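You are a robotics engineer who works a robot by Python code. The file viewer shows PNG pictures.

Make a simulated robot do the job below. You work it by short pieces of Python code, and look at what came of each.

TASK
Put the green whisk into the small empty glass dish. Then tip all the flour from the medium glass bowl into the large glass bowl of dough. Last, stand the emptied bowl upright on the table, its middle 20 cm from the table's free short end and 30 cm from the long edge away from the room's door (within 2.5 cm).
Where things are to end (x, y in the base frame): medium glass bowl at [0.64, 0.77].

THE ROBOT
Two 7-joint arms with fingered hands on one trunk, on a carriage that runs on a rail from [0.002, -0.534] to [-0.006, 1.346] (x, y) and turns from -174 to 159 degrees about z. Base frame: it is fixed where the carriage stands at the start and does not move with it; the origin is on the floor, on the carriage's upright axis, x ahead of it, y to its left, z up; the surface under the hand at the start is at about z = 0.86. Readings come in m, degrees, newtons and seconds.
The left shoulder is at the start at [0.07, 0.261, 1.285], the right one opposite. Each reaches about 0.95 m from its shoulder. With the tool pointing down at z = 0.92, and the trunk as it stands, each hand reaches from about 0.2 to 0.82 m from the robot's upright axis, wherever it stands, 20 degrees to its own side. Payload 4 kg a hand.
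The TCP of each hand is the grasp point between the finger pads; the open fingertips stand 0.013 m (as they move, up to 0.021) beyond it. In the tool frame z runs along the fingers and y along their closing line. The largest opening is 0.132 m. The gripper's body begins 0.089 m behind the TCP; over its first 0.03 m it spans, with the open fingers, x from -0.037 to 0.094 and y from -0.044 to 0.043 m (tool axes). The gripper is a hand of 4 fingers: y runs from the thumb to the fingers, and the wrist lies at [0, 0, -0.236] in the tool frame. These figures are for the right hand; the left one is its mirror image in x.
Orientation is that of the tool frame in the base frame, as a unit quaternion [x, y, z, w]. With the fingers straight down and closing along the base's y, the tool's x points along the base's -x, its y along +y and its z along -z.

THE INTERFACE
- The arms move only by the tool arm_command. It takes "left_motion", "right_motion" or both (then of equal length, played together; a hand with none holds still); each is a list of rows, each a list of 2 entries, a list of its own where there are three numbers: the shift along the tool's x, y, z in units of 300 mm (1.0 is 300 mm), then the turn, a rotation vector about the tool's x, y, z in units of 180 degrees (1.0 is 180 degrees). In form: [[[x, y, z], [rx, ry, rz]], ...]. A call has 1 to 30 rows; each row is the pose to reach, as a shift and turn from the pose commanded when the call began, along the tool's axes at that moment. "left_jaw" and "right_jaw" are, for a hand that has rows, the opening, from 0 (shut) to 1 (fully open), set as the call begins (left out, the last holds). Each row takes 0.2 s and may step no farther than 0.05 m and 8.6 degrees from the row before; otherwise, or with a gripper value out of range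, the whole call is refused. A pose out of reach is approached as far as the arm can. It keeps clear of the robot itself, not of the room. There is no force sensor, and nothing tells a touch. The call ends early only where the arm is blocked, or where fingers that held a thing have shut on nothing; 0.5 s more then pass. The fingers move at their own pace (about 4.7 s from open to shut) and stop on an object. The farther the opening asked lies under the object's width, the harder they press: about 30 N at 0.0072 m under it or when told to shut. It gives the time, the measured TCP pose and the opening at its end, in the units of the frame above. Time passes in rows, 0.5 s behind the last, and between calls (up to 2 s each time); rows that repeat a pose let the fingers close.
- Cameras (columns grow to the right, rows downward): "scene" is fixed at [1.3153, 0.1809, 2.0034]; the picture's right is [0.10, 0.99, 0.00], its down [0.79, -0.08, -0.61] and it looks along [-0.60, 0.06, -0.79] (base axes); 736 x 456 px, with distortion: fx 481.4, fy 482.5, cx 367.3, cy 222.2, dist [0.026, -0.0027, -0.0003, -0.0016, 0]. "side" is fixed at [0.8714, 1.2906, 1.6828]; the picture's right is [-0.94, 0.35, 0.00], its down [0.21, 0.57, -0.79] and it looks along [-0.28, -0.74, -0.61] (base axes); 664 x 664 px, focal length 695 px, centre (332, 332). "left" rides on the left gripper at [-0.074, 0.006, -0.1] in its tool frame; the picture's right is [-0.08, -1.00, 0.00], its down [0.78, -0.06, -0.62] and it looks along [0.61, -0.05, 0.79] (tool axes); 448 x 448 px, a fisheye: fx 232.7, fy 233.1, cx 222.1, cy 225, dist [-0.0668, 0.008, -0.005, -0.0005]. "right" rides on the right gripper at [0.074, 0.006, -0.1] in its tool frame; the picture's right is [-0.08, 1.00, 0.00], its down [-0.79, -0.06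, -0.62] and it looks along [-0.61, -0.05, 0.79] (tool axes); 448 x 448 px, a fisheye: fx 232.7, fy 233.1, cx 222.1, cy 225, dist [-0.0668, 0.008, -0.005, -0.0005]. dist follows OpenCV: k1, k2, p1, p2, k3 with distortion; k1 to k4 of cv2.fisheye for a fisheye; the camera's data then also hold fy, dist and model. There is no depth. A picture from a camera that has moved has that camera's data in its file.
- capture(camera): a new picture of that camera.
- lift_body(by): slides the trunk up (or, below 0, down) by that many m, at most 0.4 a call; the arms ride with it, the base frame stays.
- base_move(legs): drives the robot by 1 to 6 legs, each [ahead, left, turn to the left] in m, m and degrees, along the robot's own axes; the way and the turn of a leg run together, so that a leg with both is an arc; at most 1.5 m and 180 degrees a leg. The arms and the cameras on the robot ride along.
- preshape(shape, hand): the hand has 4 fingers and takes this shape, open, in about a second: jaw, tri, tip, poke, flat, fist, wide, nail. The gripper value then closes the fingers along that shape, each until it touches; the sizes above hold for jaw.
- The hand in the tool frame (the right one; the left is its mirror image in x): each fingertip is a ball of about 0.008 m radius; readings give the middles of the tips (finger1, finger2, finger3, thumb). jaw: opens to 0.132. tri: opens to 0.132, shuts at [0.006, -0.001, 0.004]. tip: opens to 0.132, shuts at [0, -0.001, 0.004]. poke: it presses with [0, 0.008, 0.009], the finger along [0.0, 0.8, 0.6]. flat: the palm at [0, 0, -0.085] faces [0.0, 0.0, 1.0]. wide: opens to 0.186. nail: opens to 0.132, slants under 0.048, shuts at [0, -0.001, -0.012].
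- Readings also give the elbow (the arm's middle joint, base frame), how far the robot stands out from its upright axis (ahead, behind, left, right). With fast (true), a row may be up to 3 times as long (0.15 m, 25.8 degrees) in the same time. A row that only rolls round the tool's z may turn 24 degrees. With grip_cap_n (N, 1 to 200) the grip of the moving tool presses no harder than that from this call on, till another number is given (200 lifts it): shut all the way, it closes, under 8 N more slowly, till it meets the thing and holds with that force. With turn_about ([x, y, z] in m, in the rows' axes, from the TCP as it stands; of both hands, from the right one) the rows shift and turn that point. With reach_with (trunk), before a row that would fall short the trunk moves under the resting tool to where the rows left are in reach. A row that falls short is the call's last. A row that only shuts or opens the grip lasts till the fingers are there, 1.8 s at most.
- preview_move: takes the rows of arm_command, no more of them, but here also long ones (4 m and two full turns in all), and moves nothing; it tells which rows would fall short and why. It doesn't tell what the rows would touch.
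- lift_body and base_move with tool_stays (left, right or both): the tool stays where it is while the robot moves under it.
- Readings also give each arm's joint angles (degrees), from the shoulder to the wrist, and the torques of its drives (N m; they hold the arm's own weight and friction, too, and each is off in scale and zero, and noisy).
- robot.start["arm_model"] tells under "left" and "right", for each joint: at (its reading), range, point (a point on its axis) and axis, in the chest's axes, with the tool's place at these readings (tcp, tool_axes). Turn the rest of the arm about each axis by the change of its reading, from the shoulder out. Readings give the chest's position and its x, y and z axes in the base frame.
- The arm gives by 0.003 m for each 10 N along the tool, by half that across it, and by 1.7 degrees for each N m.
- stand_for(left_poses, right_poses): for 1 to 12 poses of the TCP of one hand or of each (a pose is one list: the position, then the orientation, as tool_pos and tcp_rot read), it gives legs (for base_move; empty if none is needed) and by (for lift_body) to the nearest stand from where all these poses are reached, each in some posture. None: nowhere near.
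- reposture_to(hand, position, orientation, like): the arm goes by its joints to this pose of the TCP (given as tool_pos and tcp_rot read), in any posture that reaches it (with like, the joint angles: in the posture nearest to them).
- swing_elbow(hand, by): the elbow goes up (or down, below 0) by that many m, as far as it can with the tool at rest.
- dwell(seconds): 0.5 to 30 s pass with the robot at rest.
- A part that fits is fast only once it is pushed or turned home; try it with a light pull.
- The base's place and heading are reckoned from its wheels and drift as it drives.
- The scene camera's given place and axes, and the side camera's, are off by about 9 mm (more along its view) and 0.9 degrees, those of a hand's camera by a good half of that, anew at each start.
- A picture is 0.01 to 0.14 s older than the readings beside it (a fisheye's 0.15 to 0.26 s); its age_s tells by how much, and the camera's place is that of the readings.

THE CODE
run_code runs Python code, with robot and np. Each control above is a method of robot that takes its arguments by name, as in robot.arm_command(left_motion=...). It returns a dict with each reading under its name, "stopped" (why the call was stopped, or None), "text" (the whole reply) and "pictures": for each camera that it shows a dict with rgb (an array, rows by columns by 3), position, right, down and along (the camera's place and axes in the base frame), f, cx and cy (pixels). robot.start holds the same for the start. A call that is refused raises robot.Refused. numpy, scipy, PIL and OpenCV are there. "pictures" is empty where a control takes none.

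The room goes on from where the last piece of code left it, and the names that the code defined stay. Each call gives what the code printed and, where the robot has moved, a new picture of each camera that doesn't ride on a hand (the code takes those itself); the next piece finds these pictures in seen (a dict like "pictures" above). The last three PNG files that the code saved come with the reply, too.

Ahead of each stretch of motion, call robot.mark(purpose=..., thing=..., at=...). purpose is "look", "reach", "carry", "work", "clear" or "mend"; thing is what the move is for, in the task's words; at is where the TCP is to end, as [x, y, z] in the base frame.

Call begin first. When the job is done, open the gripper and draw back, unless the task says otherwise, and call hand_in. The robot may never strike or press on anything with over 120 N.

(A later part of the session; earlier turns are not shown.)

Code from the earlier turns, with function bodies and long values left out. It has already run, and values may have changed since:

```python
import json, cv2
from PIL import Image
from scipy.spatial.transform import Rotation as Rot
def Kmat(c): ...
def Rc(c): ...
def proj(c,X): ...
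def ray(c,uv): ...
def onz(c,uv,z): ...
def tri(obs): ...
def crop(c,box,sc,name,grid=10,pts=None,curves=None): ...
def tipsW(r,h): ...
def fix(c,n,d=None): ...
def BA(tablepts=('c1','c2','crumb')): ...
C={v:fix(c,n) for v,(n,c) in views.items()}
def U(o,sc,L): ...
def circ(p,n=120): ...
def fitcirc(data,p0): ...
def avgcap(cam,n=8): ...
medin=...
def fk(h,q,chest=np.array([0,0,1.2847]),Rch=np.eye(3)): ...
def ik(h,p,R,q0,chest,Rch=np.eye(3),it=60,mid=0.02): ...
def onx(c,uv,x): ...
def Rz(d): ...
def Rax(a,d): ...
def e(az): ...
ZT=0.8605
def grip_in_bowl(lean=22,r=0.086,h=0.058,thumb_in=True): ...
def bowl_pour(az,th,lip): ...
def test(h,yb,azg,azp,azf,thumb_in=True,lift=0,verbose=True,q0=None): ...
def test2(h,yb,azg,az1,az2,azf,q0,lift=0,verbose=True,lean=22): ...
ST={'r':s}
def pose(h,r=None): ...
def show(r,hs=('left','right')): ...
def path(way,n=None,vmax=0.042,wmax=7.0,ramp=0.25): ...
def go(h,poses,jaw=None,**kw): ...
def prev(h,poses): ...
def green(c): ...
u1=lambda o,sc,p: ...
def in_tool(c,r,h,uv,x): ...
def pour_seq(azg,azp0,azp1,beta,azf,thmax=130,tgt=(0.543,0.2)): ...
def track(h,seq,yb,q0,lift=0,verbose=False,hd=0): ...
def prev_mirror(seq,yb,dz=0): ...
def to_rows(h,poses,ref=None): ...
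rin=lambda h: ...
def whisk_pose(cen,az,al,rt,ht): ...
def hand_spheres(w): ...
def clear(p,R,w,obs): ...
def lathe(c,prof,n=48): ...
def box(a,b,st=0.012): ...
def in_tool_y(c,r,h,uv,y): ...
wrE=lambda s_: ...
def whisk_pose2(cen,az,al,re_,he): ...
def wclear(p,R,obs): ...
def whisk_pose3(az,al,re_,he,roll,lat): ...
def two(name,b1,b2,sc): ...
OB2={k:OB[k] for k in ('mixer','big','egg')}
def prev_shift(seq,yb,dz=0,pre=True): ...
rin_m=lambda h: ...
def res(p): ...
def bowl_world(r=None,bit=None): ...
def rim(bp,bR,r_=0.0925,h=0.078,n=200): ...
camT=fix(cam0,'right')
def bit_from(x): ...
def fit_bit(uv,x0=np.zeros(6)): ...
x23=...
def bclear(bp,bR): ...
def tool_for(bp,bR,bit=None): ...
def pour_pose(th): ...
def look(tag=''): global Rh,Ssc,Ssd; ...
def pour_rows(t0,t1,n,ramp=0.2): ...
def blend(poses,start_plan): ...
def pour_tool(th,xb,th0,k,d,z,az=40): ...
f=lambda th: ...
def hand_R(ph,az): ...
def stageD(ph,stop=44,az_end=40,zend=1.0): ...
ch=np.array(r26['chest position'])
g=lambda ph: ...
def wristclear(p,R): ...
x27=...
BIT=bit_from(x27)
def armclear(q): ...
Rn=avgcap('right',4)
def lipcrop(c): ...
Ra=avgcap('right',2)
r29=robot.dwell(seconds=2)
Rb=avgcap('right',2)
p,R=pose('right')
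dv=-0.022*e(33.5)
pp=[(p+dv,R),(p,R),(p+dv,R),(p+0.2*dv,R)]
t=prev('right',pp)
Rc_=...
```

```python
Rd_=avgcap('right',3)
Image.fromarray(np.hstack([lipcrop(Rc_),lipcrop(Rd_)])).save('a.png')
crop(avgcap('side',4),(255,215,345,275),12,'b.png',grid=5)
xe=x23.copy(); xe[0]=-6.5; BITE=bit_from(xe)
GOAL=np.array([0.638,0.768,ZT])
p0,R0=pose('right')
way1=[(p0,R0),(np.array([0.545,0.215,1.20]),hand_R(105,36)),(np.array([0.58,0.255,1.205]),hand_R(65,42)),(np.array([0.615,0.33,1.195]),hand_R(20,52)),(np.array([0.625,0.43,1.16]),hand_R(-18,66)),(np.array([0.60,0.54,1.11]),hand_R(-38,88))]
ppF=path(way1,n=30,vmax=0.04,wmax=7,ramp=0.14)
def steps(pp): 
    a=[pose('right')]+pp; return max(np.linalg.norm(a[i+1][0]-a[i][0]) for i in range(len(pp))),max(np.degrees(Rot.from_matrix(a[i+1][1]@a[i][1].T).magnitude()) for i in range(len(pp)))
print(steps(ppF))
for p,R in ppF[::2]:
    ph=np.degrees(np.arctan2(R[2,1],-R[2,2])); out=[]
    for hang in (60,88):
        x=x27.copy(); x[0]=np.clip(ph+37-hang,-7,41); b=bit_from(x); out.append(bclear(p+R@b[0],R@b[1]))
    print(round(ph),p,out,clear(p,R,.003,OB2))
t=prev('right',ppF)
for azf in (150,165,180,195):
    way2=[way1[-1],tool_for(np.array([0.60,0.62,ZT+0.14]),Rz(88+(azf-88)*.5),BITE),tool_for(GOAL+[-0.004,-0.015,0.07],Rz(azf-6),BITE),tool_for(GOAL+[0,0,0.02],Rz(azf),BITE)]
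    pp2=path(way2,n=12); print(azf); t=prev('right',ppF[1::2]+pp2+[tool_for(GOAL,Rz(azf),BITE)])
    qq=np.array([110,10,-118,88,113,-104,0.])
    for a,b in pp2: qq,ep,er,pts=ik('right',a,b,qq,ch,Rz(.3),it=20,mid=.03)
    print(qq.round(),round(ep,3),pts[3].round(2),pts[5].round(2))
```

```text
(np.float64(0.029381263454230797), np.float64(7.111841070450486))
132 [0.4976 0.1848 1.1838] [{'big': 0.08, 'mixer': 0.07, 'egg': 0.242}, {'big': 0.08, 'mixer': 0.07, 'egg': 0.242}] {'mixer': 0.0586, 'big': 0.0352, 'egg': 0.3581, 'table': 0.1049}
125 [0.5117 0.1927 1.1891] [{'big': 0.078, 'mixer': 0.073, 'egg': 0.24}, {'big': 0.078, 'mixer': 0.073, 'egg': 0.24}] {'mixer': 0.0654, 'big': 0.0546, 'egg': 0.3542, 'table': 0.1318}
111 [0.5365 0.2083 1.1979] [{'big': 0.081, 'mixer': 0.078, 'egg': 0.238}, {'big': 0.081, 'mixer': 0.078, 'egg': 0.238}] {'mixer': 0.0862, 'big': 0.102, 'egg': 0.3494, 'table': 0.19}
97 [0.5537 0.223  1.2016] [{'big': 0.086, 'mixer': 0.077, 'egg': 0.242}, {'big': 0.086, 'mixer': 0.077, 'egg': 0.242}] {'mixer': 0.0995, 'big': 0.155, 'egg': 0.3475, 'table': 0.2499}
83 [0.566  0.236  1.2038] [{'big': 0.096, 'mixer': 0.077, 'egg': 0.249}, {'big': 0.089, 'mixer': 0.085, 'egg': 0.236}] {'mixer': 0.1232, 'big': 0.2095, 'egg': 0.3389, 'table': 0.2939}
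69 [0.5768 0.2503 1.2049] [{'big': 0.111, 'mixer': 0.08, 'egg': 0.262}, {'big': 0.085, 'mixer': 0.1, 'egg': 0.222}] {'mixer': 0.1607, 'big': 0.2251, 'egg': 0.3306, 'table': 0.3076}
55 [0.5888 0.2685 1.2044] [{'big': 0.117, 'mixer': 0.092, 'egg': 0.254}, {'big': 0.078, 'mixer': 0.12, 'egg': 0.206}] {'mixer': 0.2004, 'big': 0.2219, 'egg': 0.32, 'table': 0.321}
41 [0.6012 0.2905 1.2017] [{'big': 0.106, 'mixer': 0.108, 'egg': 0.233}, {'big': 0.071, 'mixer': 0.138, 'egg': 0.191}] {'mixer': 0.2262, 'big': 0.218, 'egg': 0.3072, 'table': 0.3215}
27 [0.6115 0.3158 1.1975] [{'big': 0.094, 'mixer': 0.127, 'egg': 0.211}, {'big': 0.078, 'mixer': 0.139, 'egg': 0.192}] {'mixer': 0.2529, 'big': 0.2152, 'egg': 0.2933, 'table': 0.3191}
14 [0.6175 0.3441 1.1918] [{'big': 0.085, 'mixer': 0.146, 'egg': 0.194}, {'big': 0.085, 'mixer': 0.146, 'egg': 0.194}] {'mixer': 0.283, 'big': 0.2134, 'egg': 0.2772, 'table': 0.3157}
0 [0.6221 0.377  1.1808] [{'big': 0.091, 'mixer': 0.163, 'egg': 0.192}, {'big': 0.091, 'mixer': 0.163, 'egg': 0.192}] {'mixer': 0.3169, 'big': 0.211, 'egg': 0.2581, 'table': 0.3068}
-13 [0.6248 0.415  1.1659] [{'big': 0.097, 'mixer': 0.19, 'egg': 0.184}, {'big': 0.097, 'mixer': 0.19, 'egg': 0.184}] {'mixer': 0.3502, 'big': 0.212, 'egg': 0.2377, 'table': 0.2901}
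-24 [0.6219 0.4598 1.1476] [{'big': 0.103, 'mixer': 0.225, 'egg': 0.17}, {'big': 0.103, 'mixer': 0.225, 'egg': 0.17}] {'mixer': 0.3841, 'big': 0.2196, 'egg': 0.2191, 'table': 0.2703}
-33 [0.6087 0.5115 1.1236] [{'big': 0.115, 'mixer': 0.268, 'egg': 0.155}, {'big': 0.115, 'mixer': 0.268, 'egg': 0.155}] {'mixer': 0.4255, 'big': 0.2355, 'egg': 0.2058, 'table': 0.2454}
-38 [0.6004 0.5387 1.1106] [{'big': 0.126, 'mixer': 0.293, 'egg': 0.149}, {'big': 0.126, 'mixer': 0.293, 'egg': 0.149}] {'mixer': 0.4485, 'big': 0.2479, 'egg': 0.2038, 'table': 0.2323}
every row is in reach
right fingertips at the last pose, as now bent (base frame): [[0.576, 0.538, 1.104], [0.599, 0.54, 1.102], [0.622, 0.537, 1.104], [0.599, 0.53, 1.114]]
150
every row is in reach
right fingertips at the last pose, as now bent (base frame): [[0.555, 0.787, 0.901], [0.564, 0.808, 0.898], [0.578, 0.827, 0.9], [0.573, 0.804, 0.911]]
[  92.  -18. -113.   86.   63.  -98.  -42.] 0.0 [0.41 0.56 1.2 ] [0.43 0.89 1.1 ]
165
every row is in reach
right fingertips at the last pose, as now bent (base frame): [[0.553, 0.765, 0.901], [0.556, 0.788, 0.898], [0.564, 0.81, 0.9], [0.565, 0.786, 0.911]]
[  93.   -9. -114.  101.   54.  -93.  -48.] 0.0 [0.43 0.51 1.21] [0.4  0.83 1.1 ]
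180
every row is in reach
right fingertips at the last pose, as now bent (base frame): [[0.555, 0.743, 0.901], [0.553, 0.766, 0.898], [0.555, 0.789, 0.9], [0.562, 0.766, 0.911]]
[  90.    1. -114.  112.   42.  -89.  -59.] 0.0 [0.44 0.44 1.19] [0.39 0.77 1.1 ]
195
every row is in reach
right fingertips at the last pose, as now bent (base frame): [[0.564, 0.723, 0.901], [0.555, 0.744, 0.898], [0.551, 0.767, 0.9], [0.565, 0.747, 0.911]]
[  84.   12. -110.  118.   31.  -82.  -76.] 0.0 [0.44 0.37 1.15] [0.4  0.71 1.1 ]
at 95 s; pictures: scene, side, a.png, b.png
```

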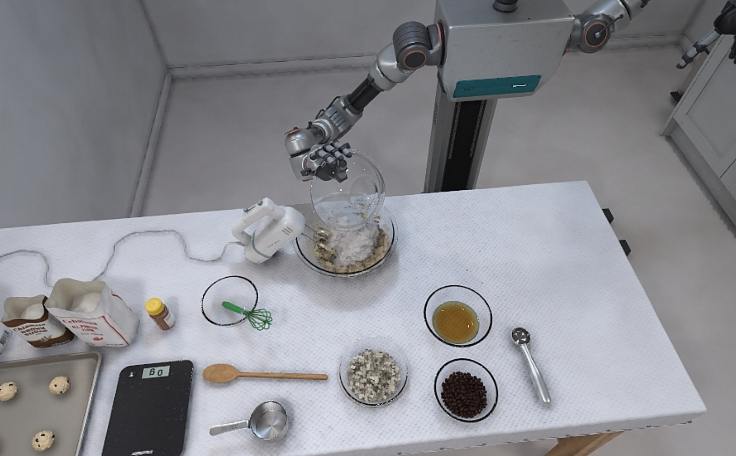

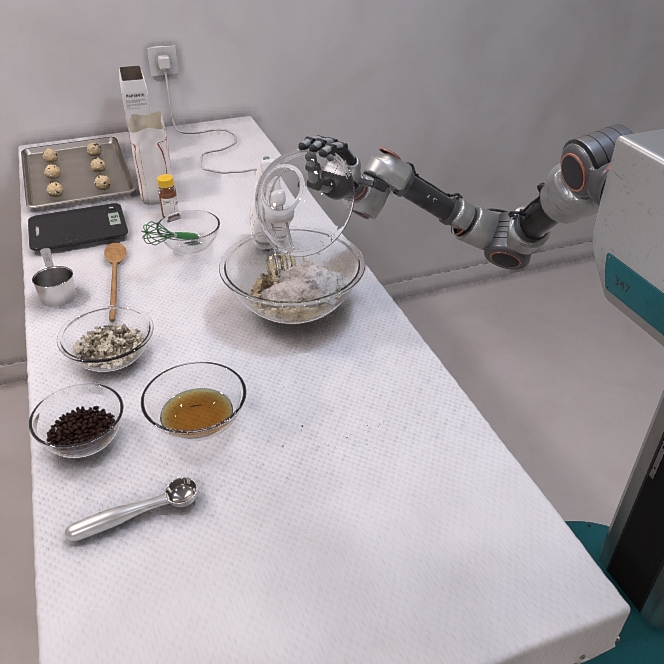

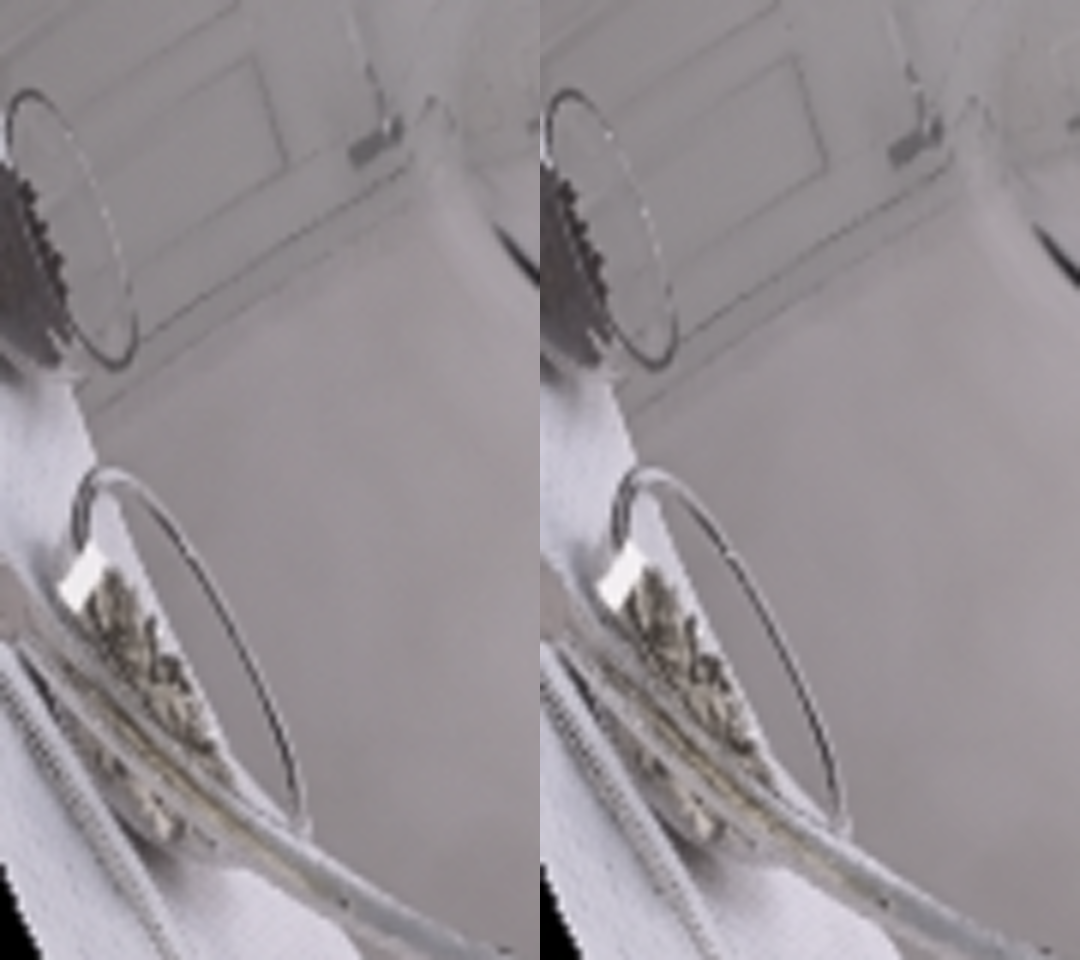

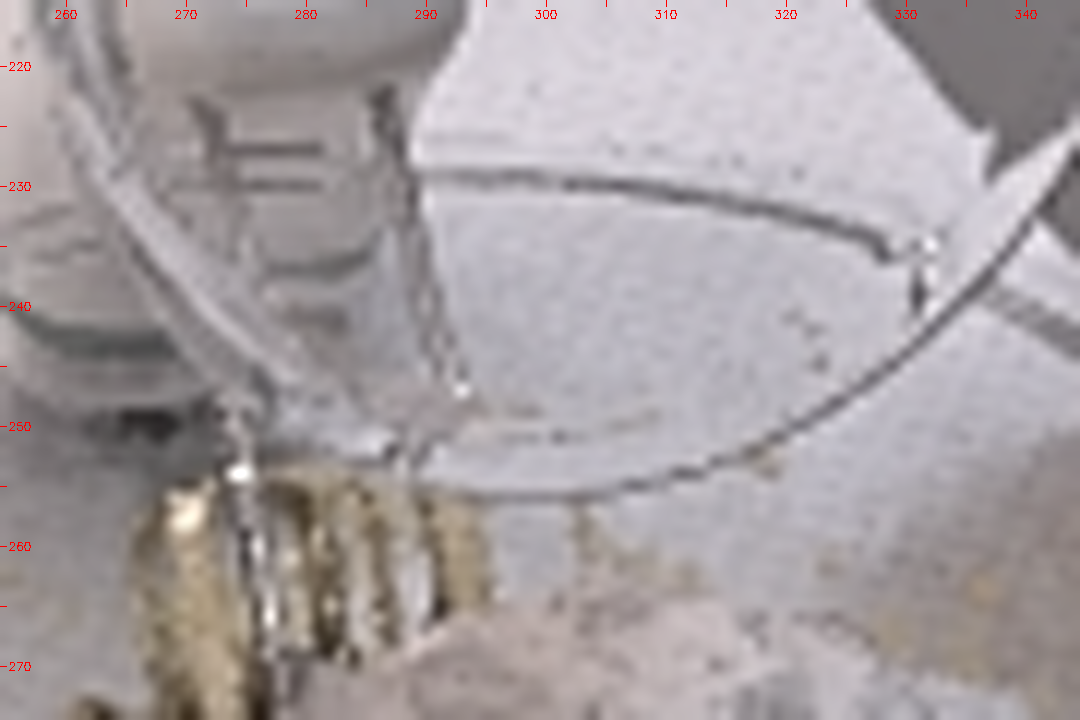

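```python
p,R=pose('right'); dv=-0.03*e(33.5)
pp=[(p+dv,R),(p-0.1*dv,R),(p+dv,R),(p-0.1*dv,R),(p+dv,R),(p,R)]
t=prev('right',pp)
if 'every row' in t['text']:
    robot.mark(purpose='work',thing='flour from the medium glass bowl into the large glass bowl',at=[float(x) for x in pp[-1][0]])
    r31=go('right',pp)
    Re_=avgcap('right',2)
    Image.fromarray(np.hstack([lipcrop(Rd_),lipcrop(Re_)])).save('a.png')
    crop(avgcap('side',3),(255,215,345,275),12,'b.png',grid=5)
    crop(Re_,(0,20,380,390),2.5,'c.png',curves=[proj(camT,rim(*BIT))])
```

```text
every row is in reach
right fingertips at the last pose, as now bent (base frame): [[0.485, 0.203, 1.19], [0.495, 0.182, 1.193], [0.509, 0.164, 1.191], [0.502, 0.187, 1.179]]
t 97.2 stopped None base [0.0032, 0.6841, 0.3] chest [-0.0012, 0.6811, 1.1999]
right [0.495, 0.184, 1.185] [0.194, 0.359, 0.804, 0.433] w 0.0001 
  q [168.7, 142.7, -137.2, 112.6, 160.4, -41.1, -85.4] tau [7.95, -17.5, 8.66, 4.3, 2.69, 0.01, -0.26] elb [0.0382, 0.1786, 0.9187] 
  tips [[0.0227, 0.0031, 0.0049], [0.0007, 0.0067, 0.0052], [-0.0228, 0.0033, 0.0051], [0.0, -0.0089, 0.0017]]
at 98 s; pictures: scene, side, a.png, b.png, c.png
```

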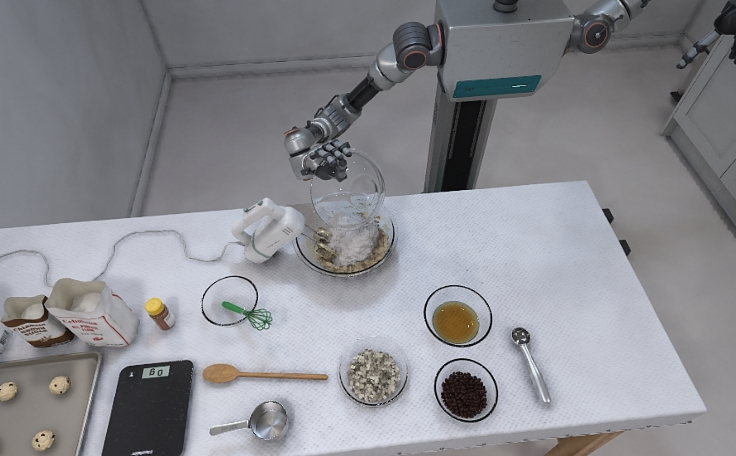

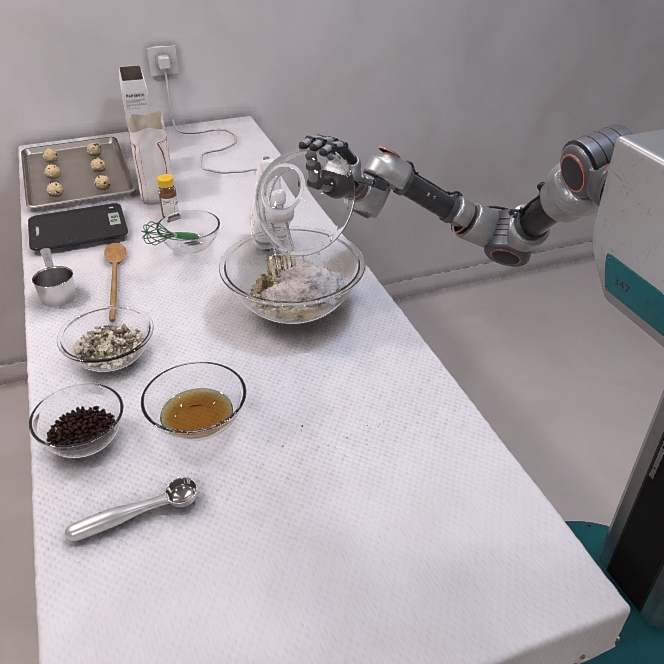

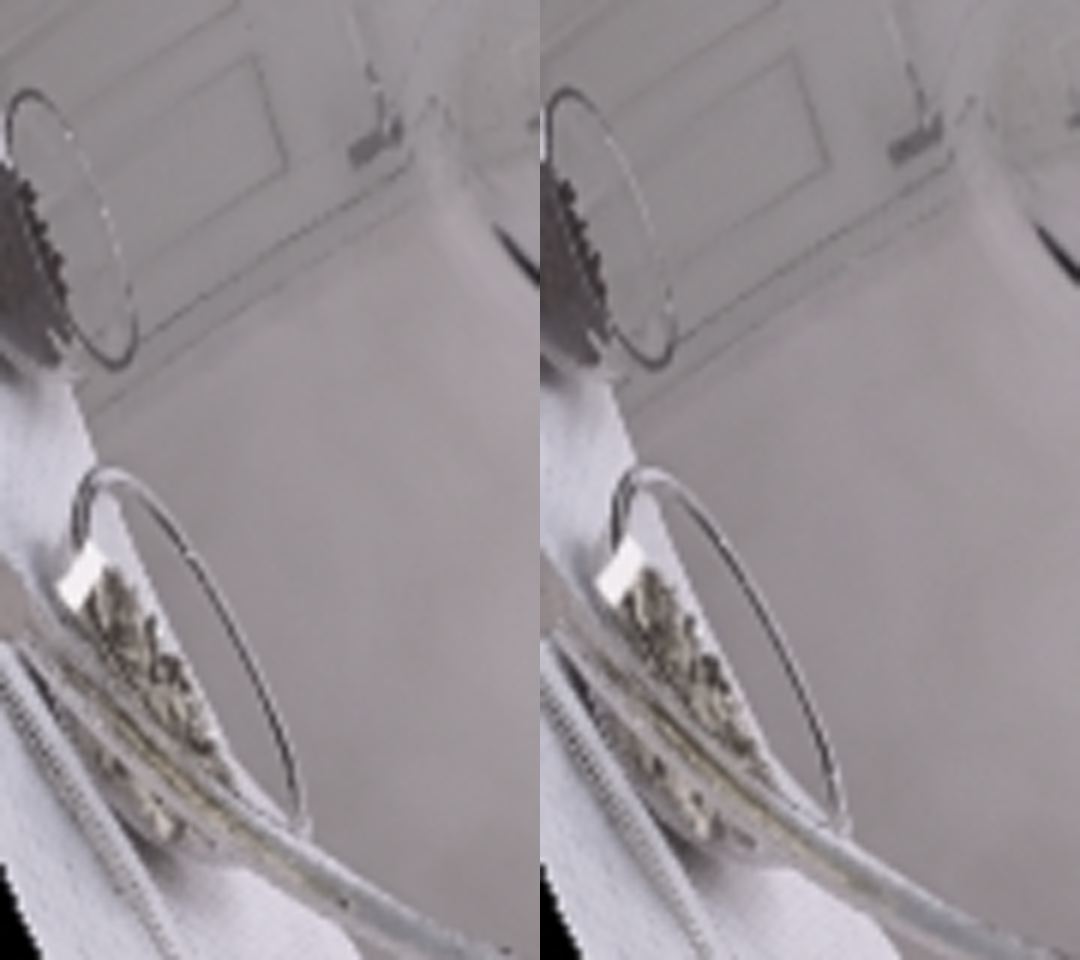

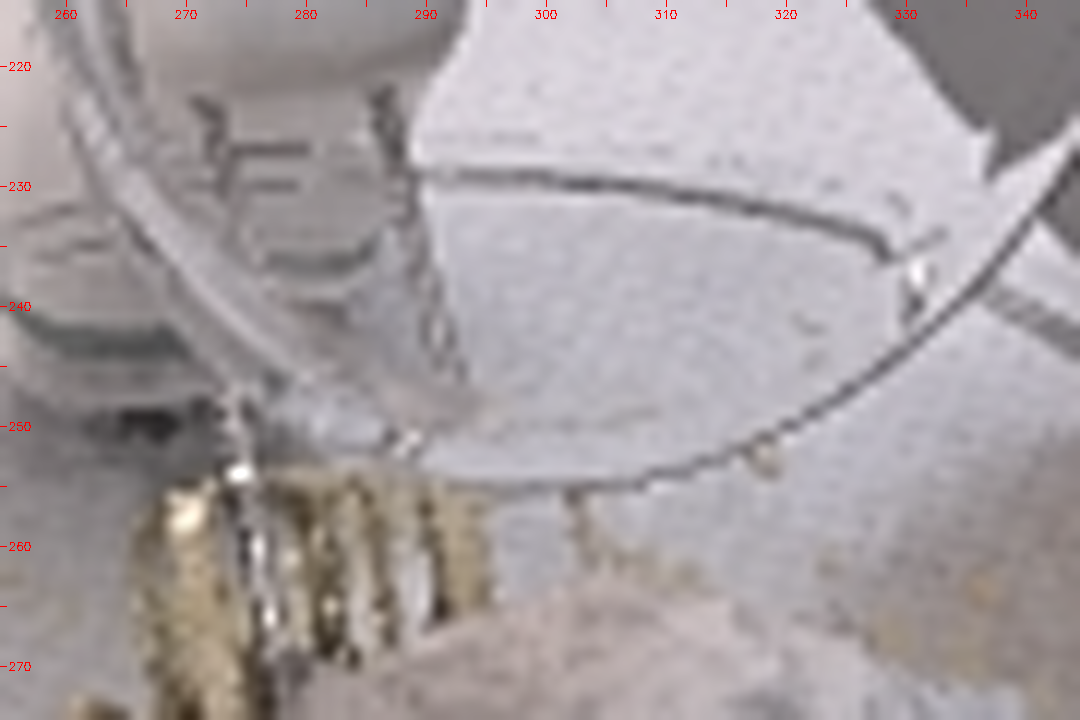

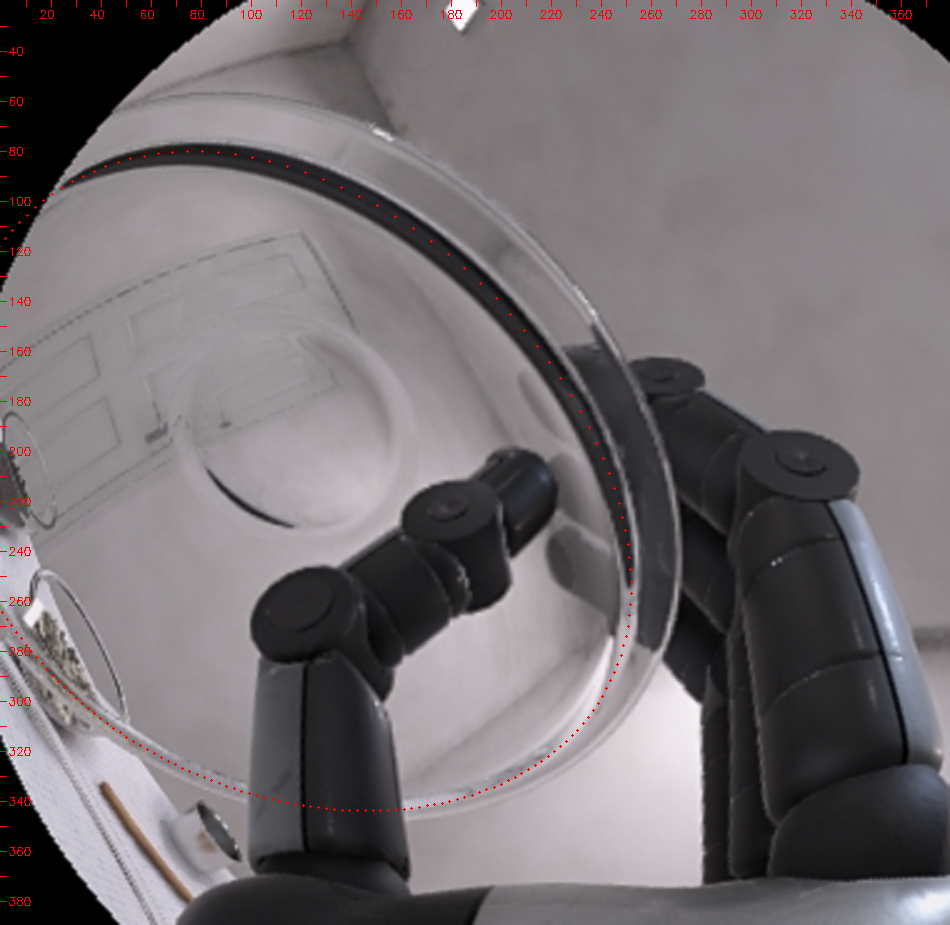

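```python
AZF=168
pset,Rset=tool_for(GOAL,Rz(AZF),BITE)
way1[0]=pose('right'); ppF=path(way1,n=30,vmax=0.04,wmax=7,ramp=0.14); print(steps(ppF))
t=prev('right',ppF)
if 'every row' in t['text']:
    robot.mark(purpose='carry',thing='medium glass bowl',at=[float(x) for x in pset])
    r32=go('right',ppF); BIT=BITE
    Rh=avgcap('right',2); bw=bowl_world()
    crop(Rh,(0,20,380,390),3,'a.png',curves=[proj(camT,rim(*BIT))])
    crop(avgcap('scene',2),(270,140,560,300),4,'c.png',curves=[proj(C['scene'],rim(*bw,n=80))])
```

```text
(np.float64(0.029381263454230797), np.float64(7.111841070450486))
every row is in reach
right fingertips at the last pose, as now bent (base frame): [[0.578, 0.538, 1.103], [0.601, 0.54, 1.101], [0.624, 0.538, 1.102], [0.601, 0.53, 1.113]]
t 105.0 stopped None base [0.0032, 0.6841, 0.3] chest [-0.001, 0.6813, 1.2]
right [0.6019, 0.5366, 1.1095] [0.017, 0.945, -0.325, -0.007] w 0.0001 
  q [122.0, 3.9, -121.3, 85.7, 113.2, -103.8, -21.0] tau [26.03, 6.44, 7.41, -7.4, -1.53, -1.82, -0.31] elb [0.3944, 0.4254, 1.3817] 
  tips [[0.0232, 0.0023, 0.005], [-0.0001, 0.0055, 0.0029], [-0.0236, 0.0029, 0.004], [-0.0002, -0.0122, 0.0037]]
at 105 s; pictures: scene, side, a.png, c.png
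```

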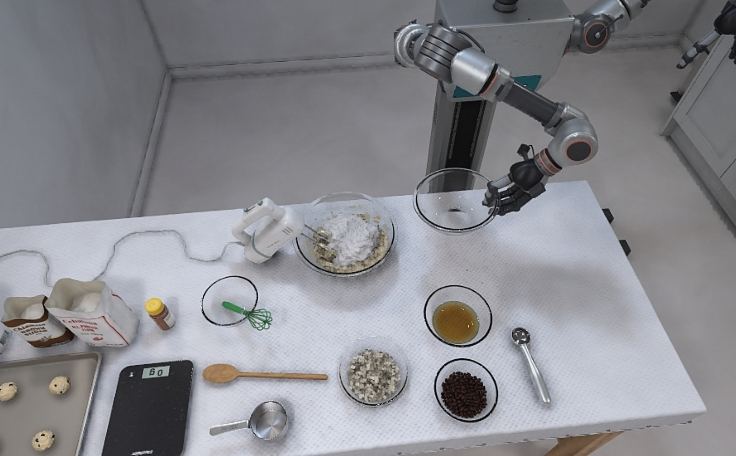

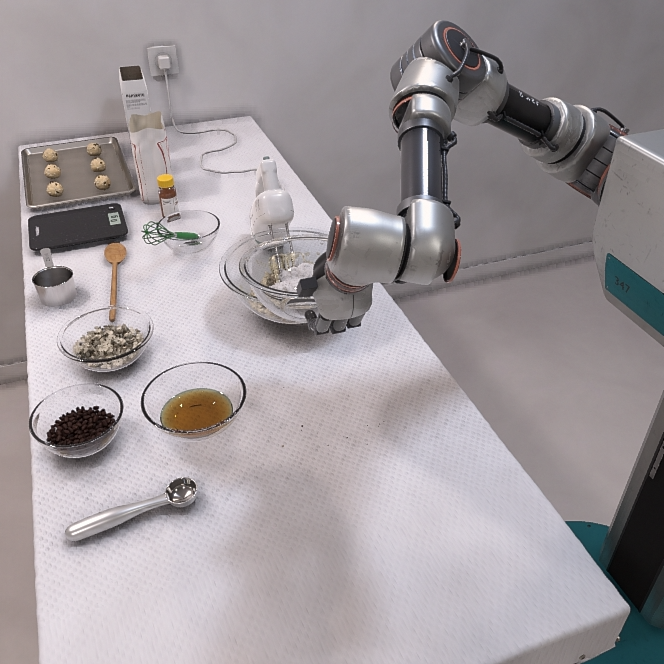

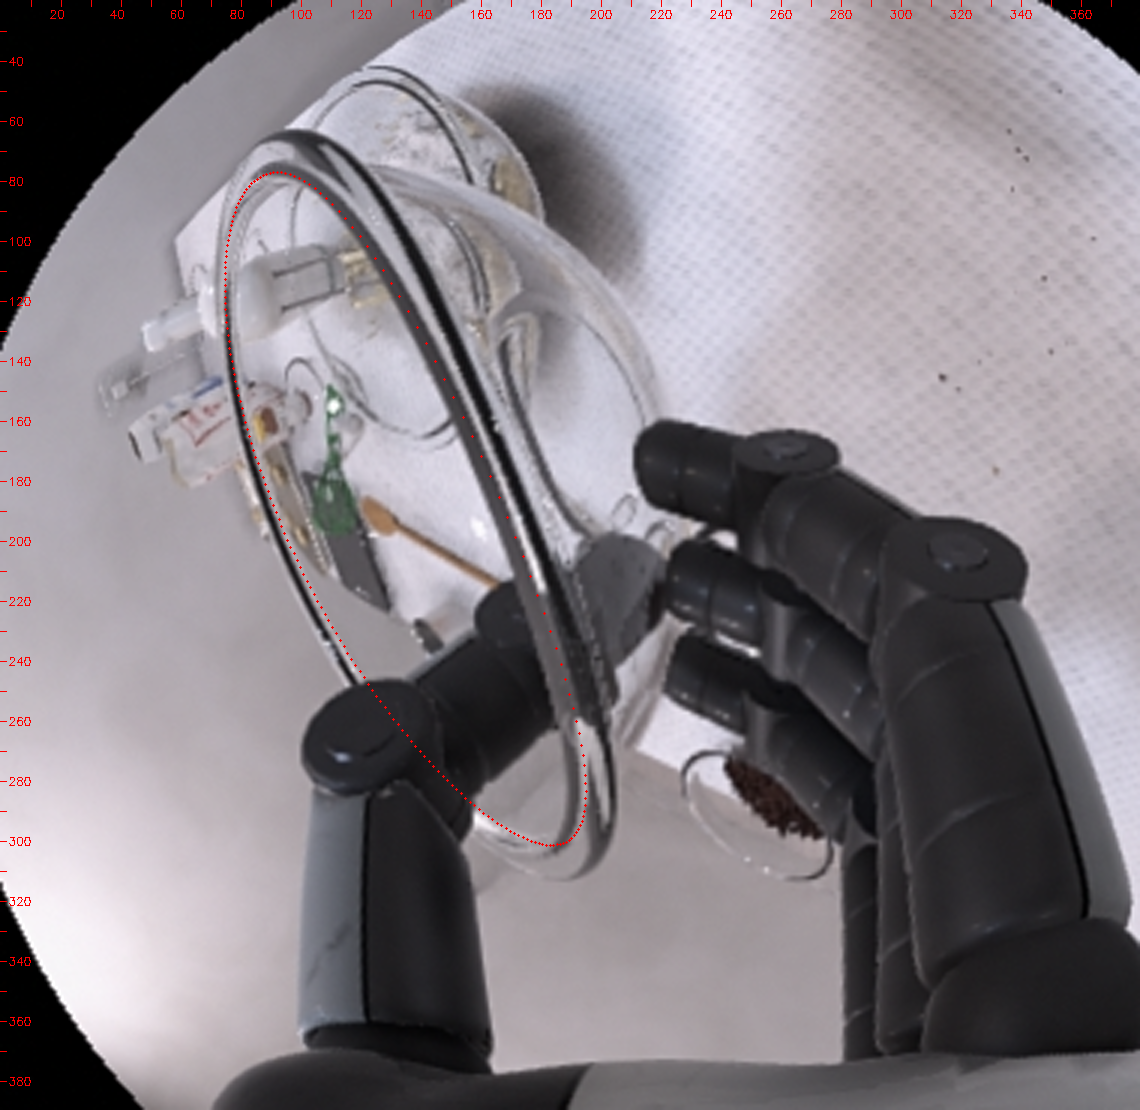

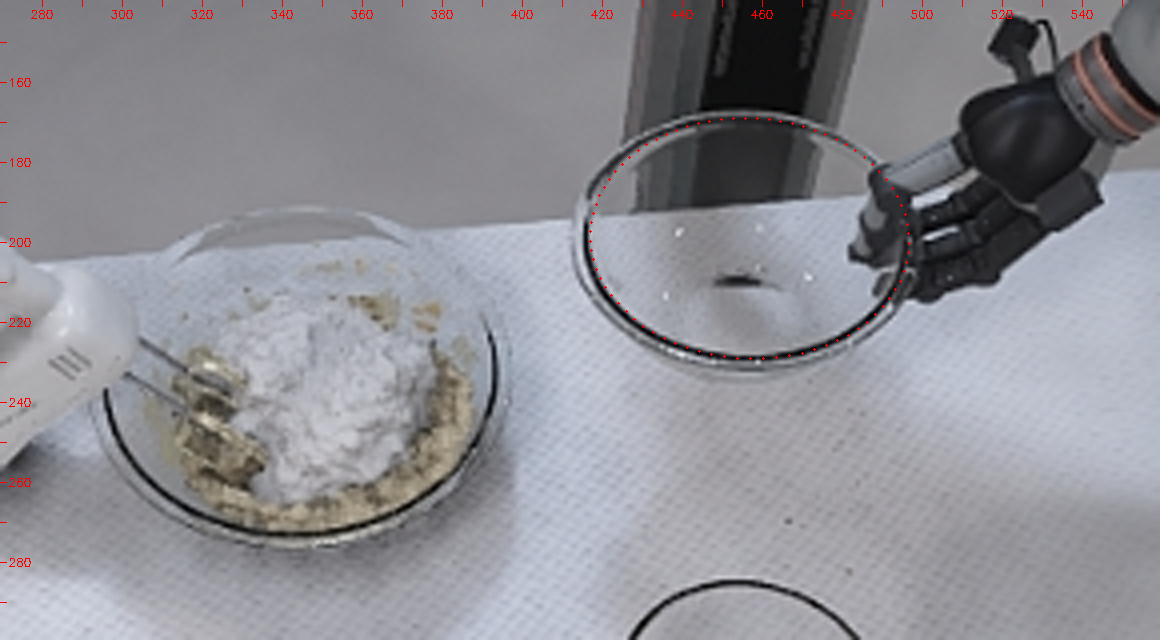

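```python
x32=fit_bit(U((0,20),3,[(278,167),(325,193),(380,270),(430,365),(485,495),(530,610),(562,720),(574,800),(545,848),(229,340),(243,425),(270,510),(310,600),(355,682)]),xe)
BIT=bit_from(x32); pset,Rset=tool_for(GOAL,Rz(AZF))
way2=[pose('right'),tool_for(np.array([0.61,0.61,ZT+0.15]),Rz(127)),tool_for(GOAL+[-0.003,-0.015,0.065],Rz(AZF-5)),tool_for(GOAL+[0,0,0.016],Rz(AZF))]
ppG=path(way2,vmax=0.028,wmax=5.5); print(len(ppG),min(bclear(p+R@BIT[0],R@BIT[1])['egg'] for p,R in ppG))
t=prev('right',ppG+[(pset,Rset)])
if 'every row' in t['text']:
    robot.mark(purpose='carry',thing='medium glass bowl',at=[float(x) for x in pset])
    r33=go('right',ppG)
    Rh=avgcap('right',2); bw=bowl_world(); print(bw[0],bw[1][:,2]); S33={'side':avgcap('side',2),'scene':avgcap('scene',2)}
    crop(Rh,(0,20,380,390),3,'a.png',curves=[proj(camT,rim(*BIT))])
    crop(S33['side'],(260,410,470,590),5.5,'b.png',curves=[proj(C['side'],rim(*bw,n=80))])
    crop(S33['scene'],(505,185,635,300),8,'c.png',curves=[proj(C['scene'],rim(*bw,n=80))])
```

```text
x [-6.8 -1.   0.9  0.1 -0.7 -2.7] res [-0.3 -0.4  0.1  0.2  0.8  0.  -0.1 -0.8  0.1  0.6 -0.1 -0.1 -0.  -0.6]
21 0.143
every row is in reach
right fingertips at the last pose, as now bent (base frame): [[0.553, 0.764, 0.899], [0.554, 0.787, 0.898], [0.561, 0.809, 0.898], [0.567, 0.785, 0.909]]
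t 110.1 stopped None base [0.0032, 0.6841, 0.3] chest [-0.0018, 0.6827, 1.2002]
right [0.557, 0.7887, 0.9197] [-0.59, 0.717, -0.299, 0.22] w 0.0001 
  q [99.0, -10.9, -120.7, 103.1, 57.9, -86.5, -45.9] tau [22.67, 5.01, 10.22, -4.48, -2.1, -1.66, -0.22] elb [0.4296, 0.5206, 1.2395] 
  tips [[0.0233, 0.0031, 0.0055], [0.0002, 0.0059, 0.0038], [-0.0225, 0.004, 0.0049], [0.0002, -0.0113, 0.0034]]
[0.6386 0.7699 0.8751] [0.001  0.0102 0.9999]
at 110 s; pictures: scene, side, a.png, b.png, c.png
```

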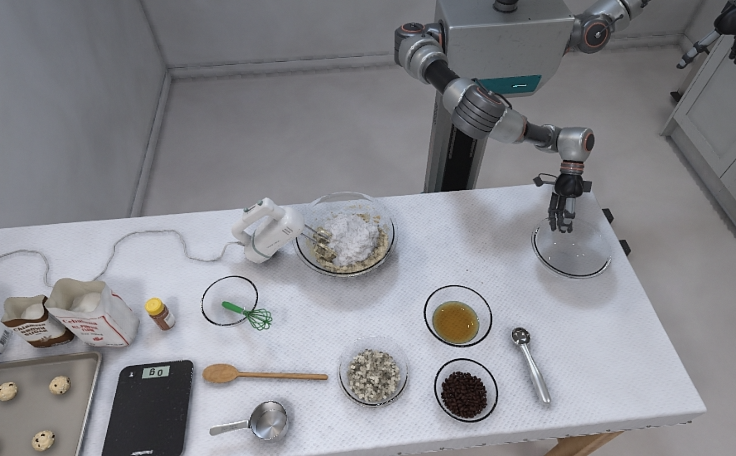

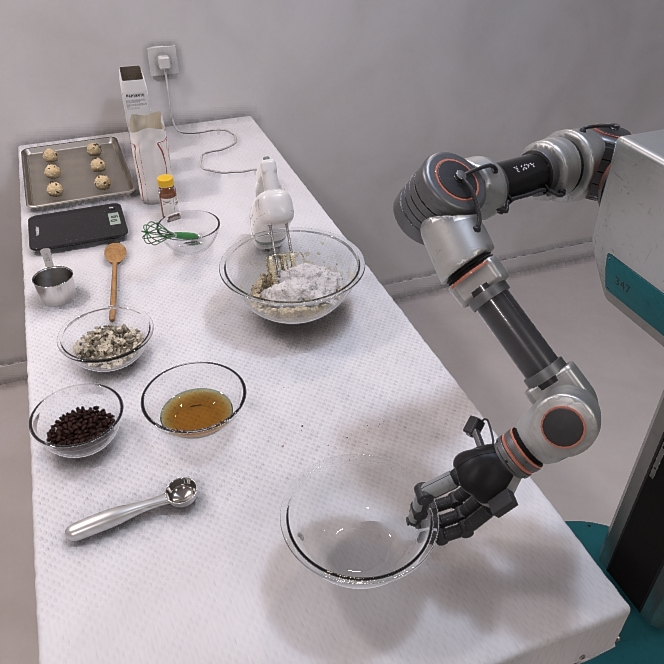

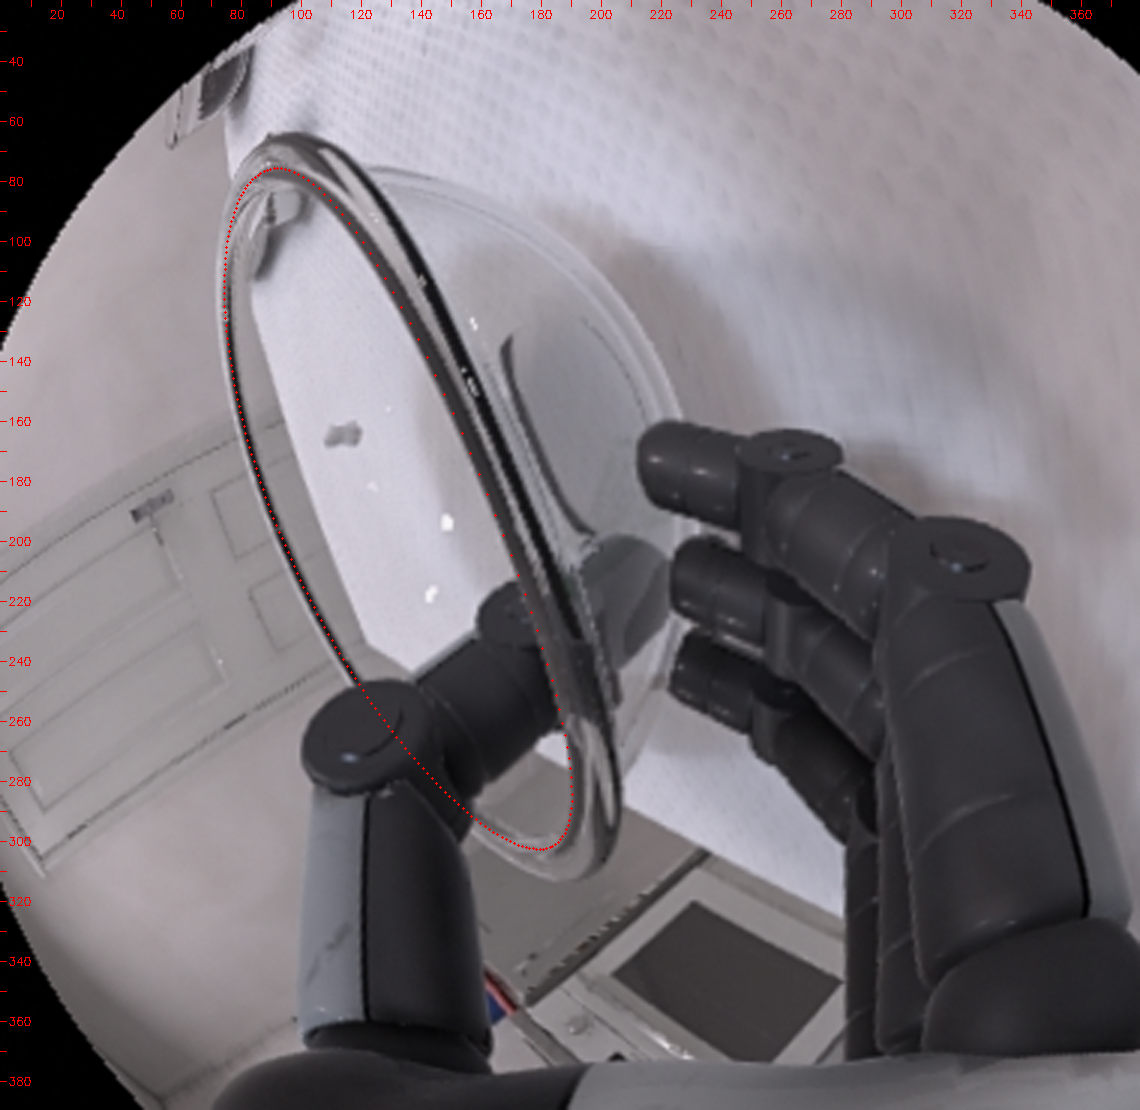

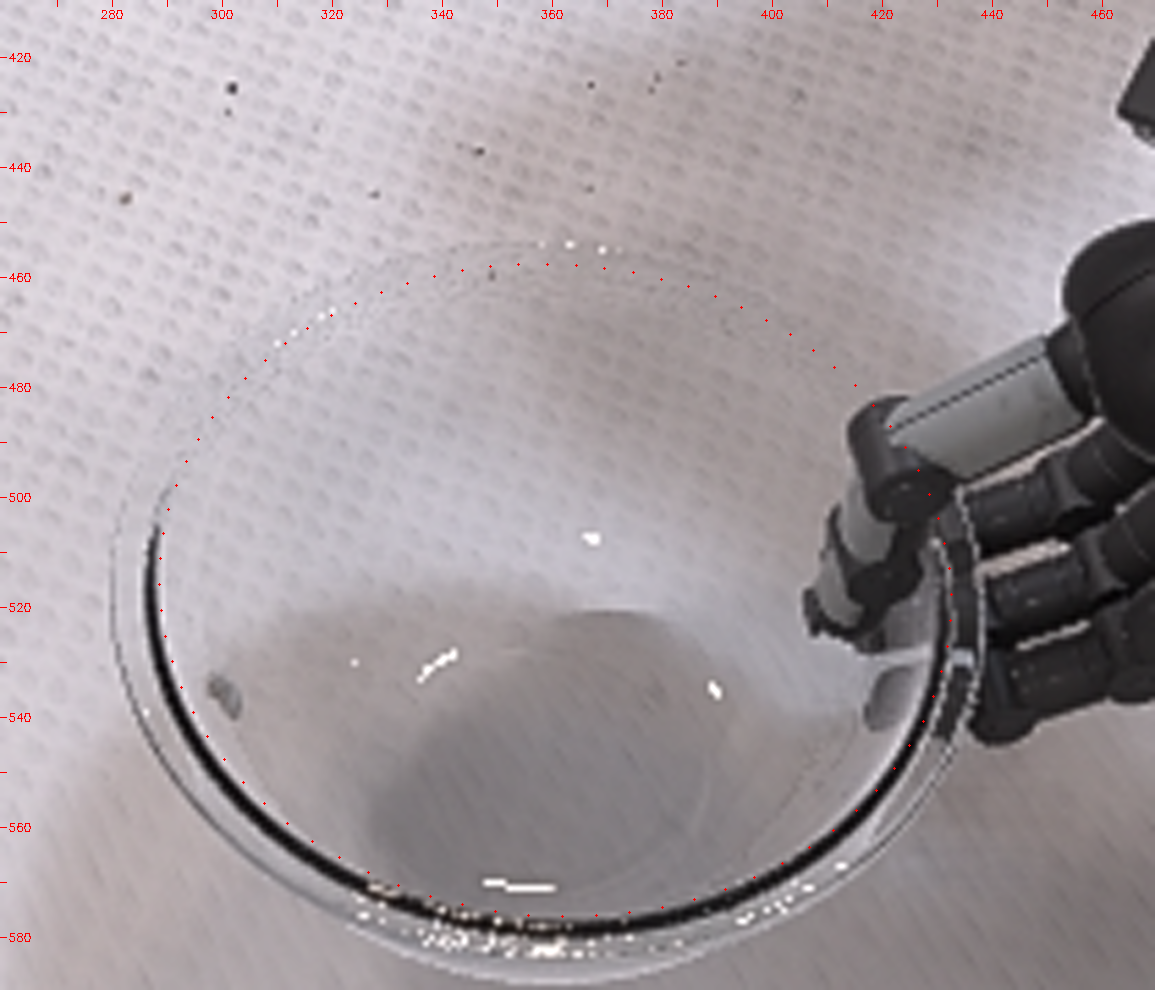

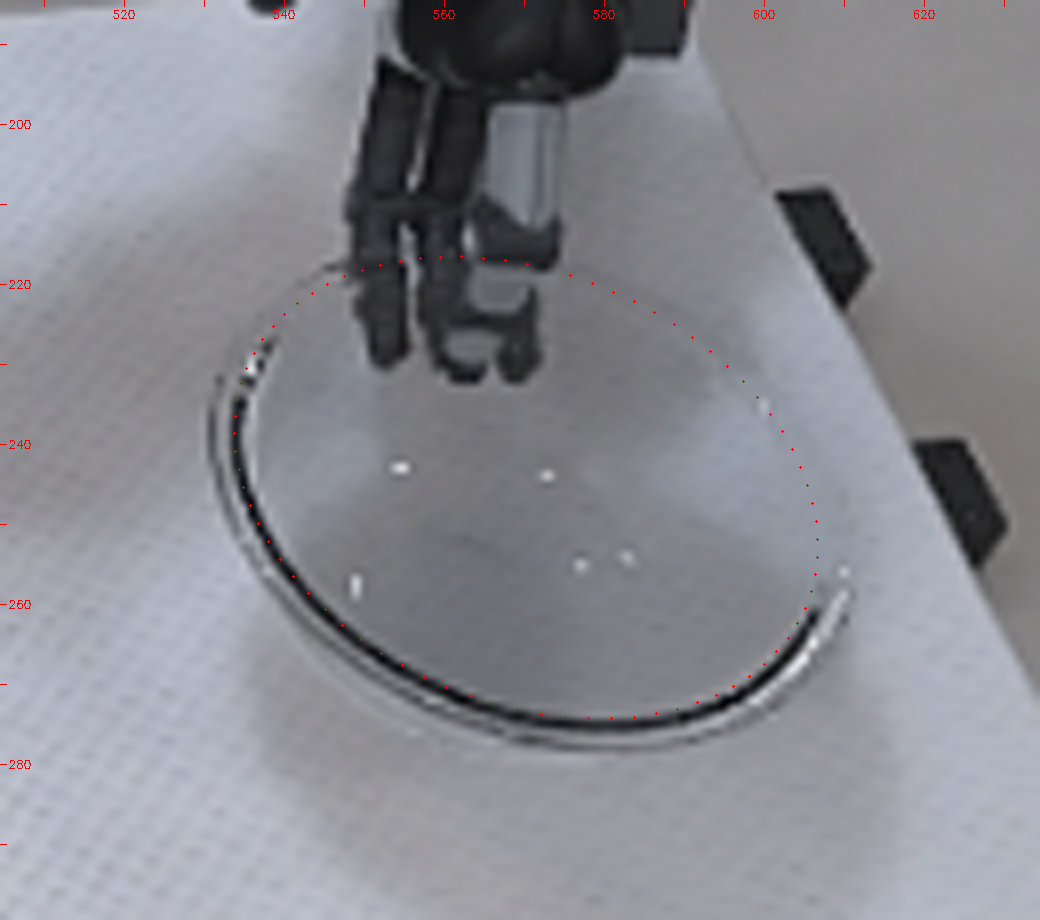

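```python
p,R=pose('right')
r34=go('right',path([(p,R),(p+[-0.001,-0.002,-0.0158],R)],n=6,ramp=0.35))
print(bowl_world()[0])
Rh=avgcap('right',1); crop(Rh,(0,20,380,390),2.5,'a.png',curves=[proj(camT,rim(*BIT))])
crop(avgcap('side',2),(260,410,470,600),5,'b.png',curves=[proj(C['side'],circ([0.64,0.769,medin[2],medin[3]],80))])
```

```text
t 111.4 stopped None base [0.0032, 0.6841, 0.3] chest [-0.0021, 0.6824, 1.2003]
right [0.5554, 0.7867, 0.906] [-0.587, 0.718, -0.298, 0.225] w 0.0001 
  q [97.7, -10.9, -122.1, 103.1, 56.0, -86.0, -44.4] tau [20.57, 4.8, 8.71, -4.91, -1.63, -1.11, -0.31] elb [0.4263, 0.5217, 1.2337] 
  tips [[0.0233, 0.0031, 0.0055], [0.0002, 0.0059, 0.0038], [-0.0225, 0.004, 0.0049], [0.0002, -0.0113, 0.0034]]
[0.6373 0.7681 0.8618]
at 111 s; pictures: scene, side, a.png, b.png
```

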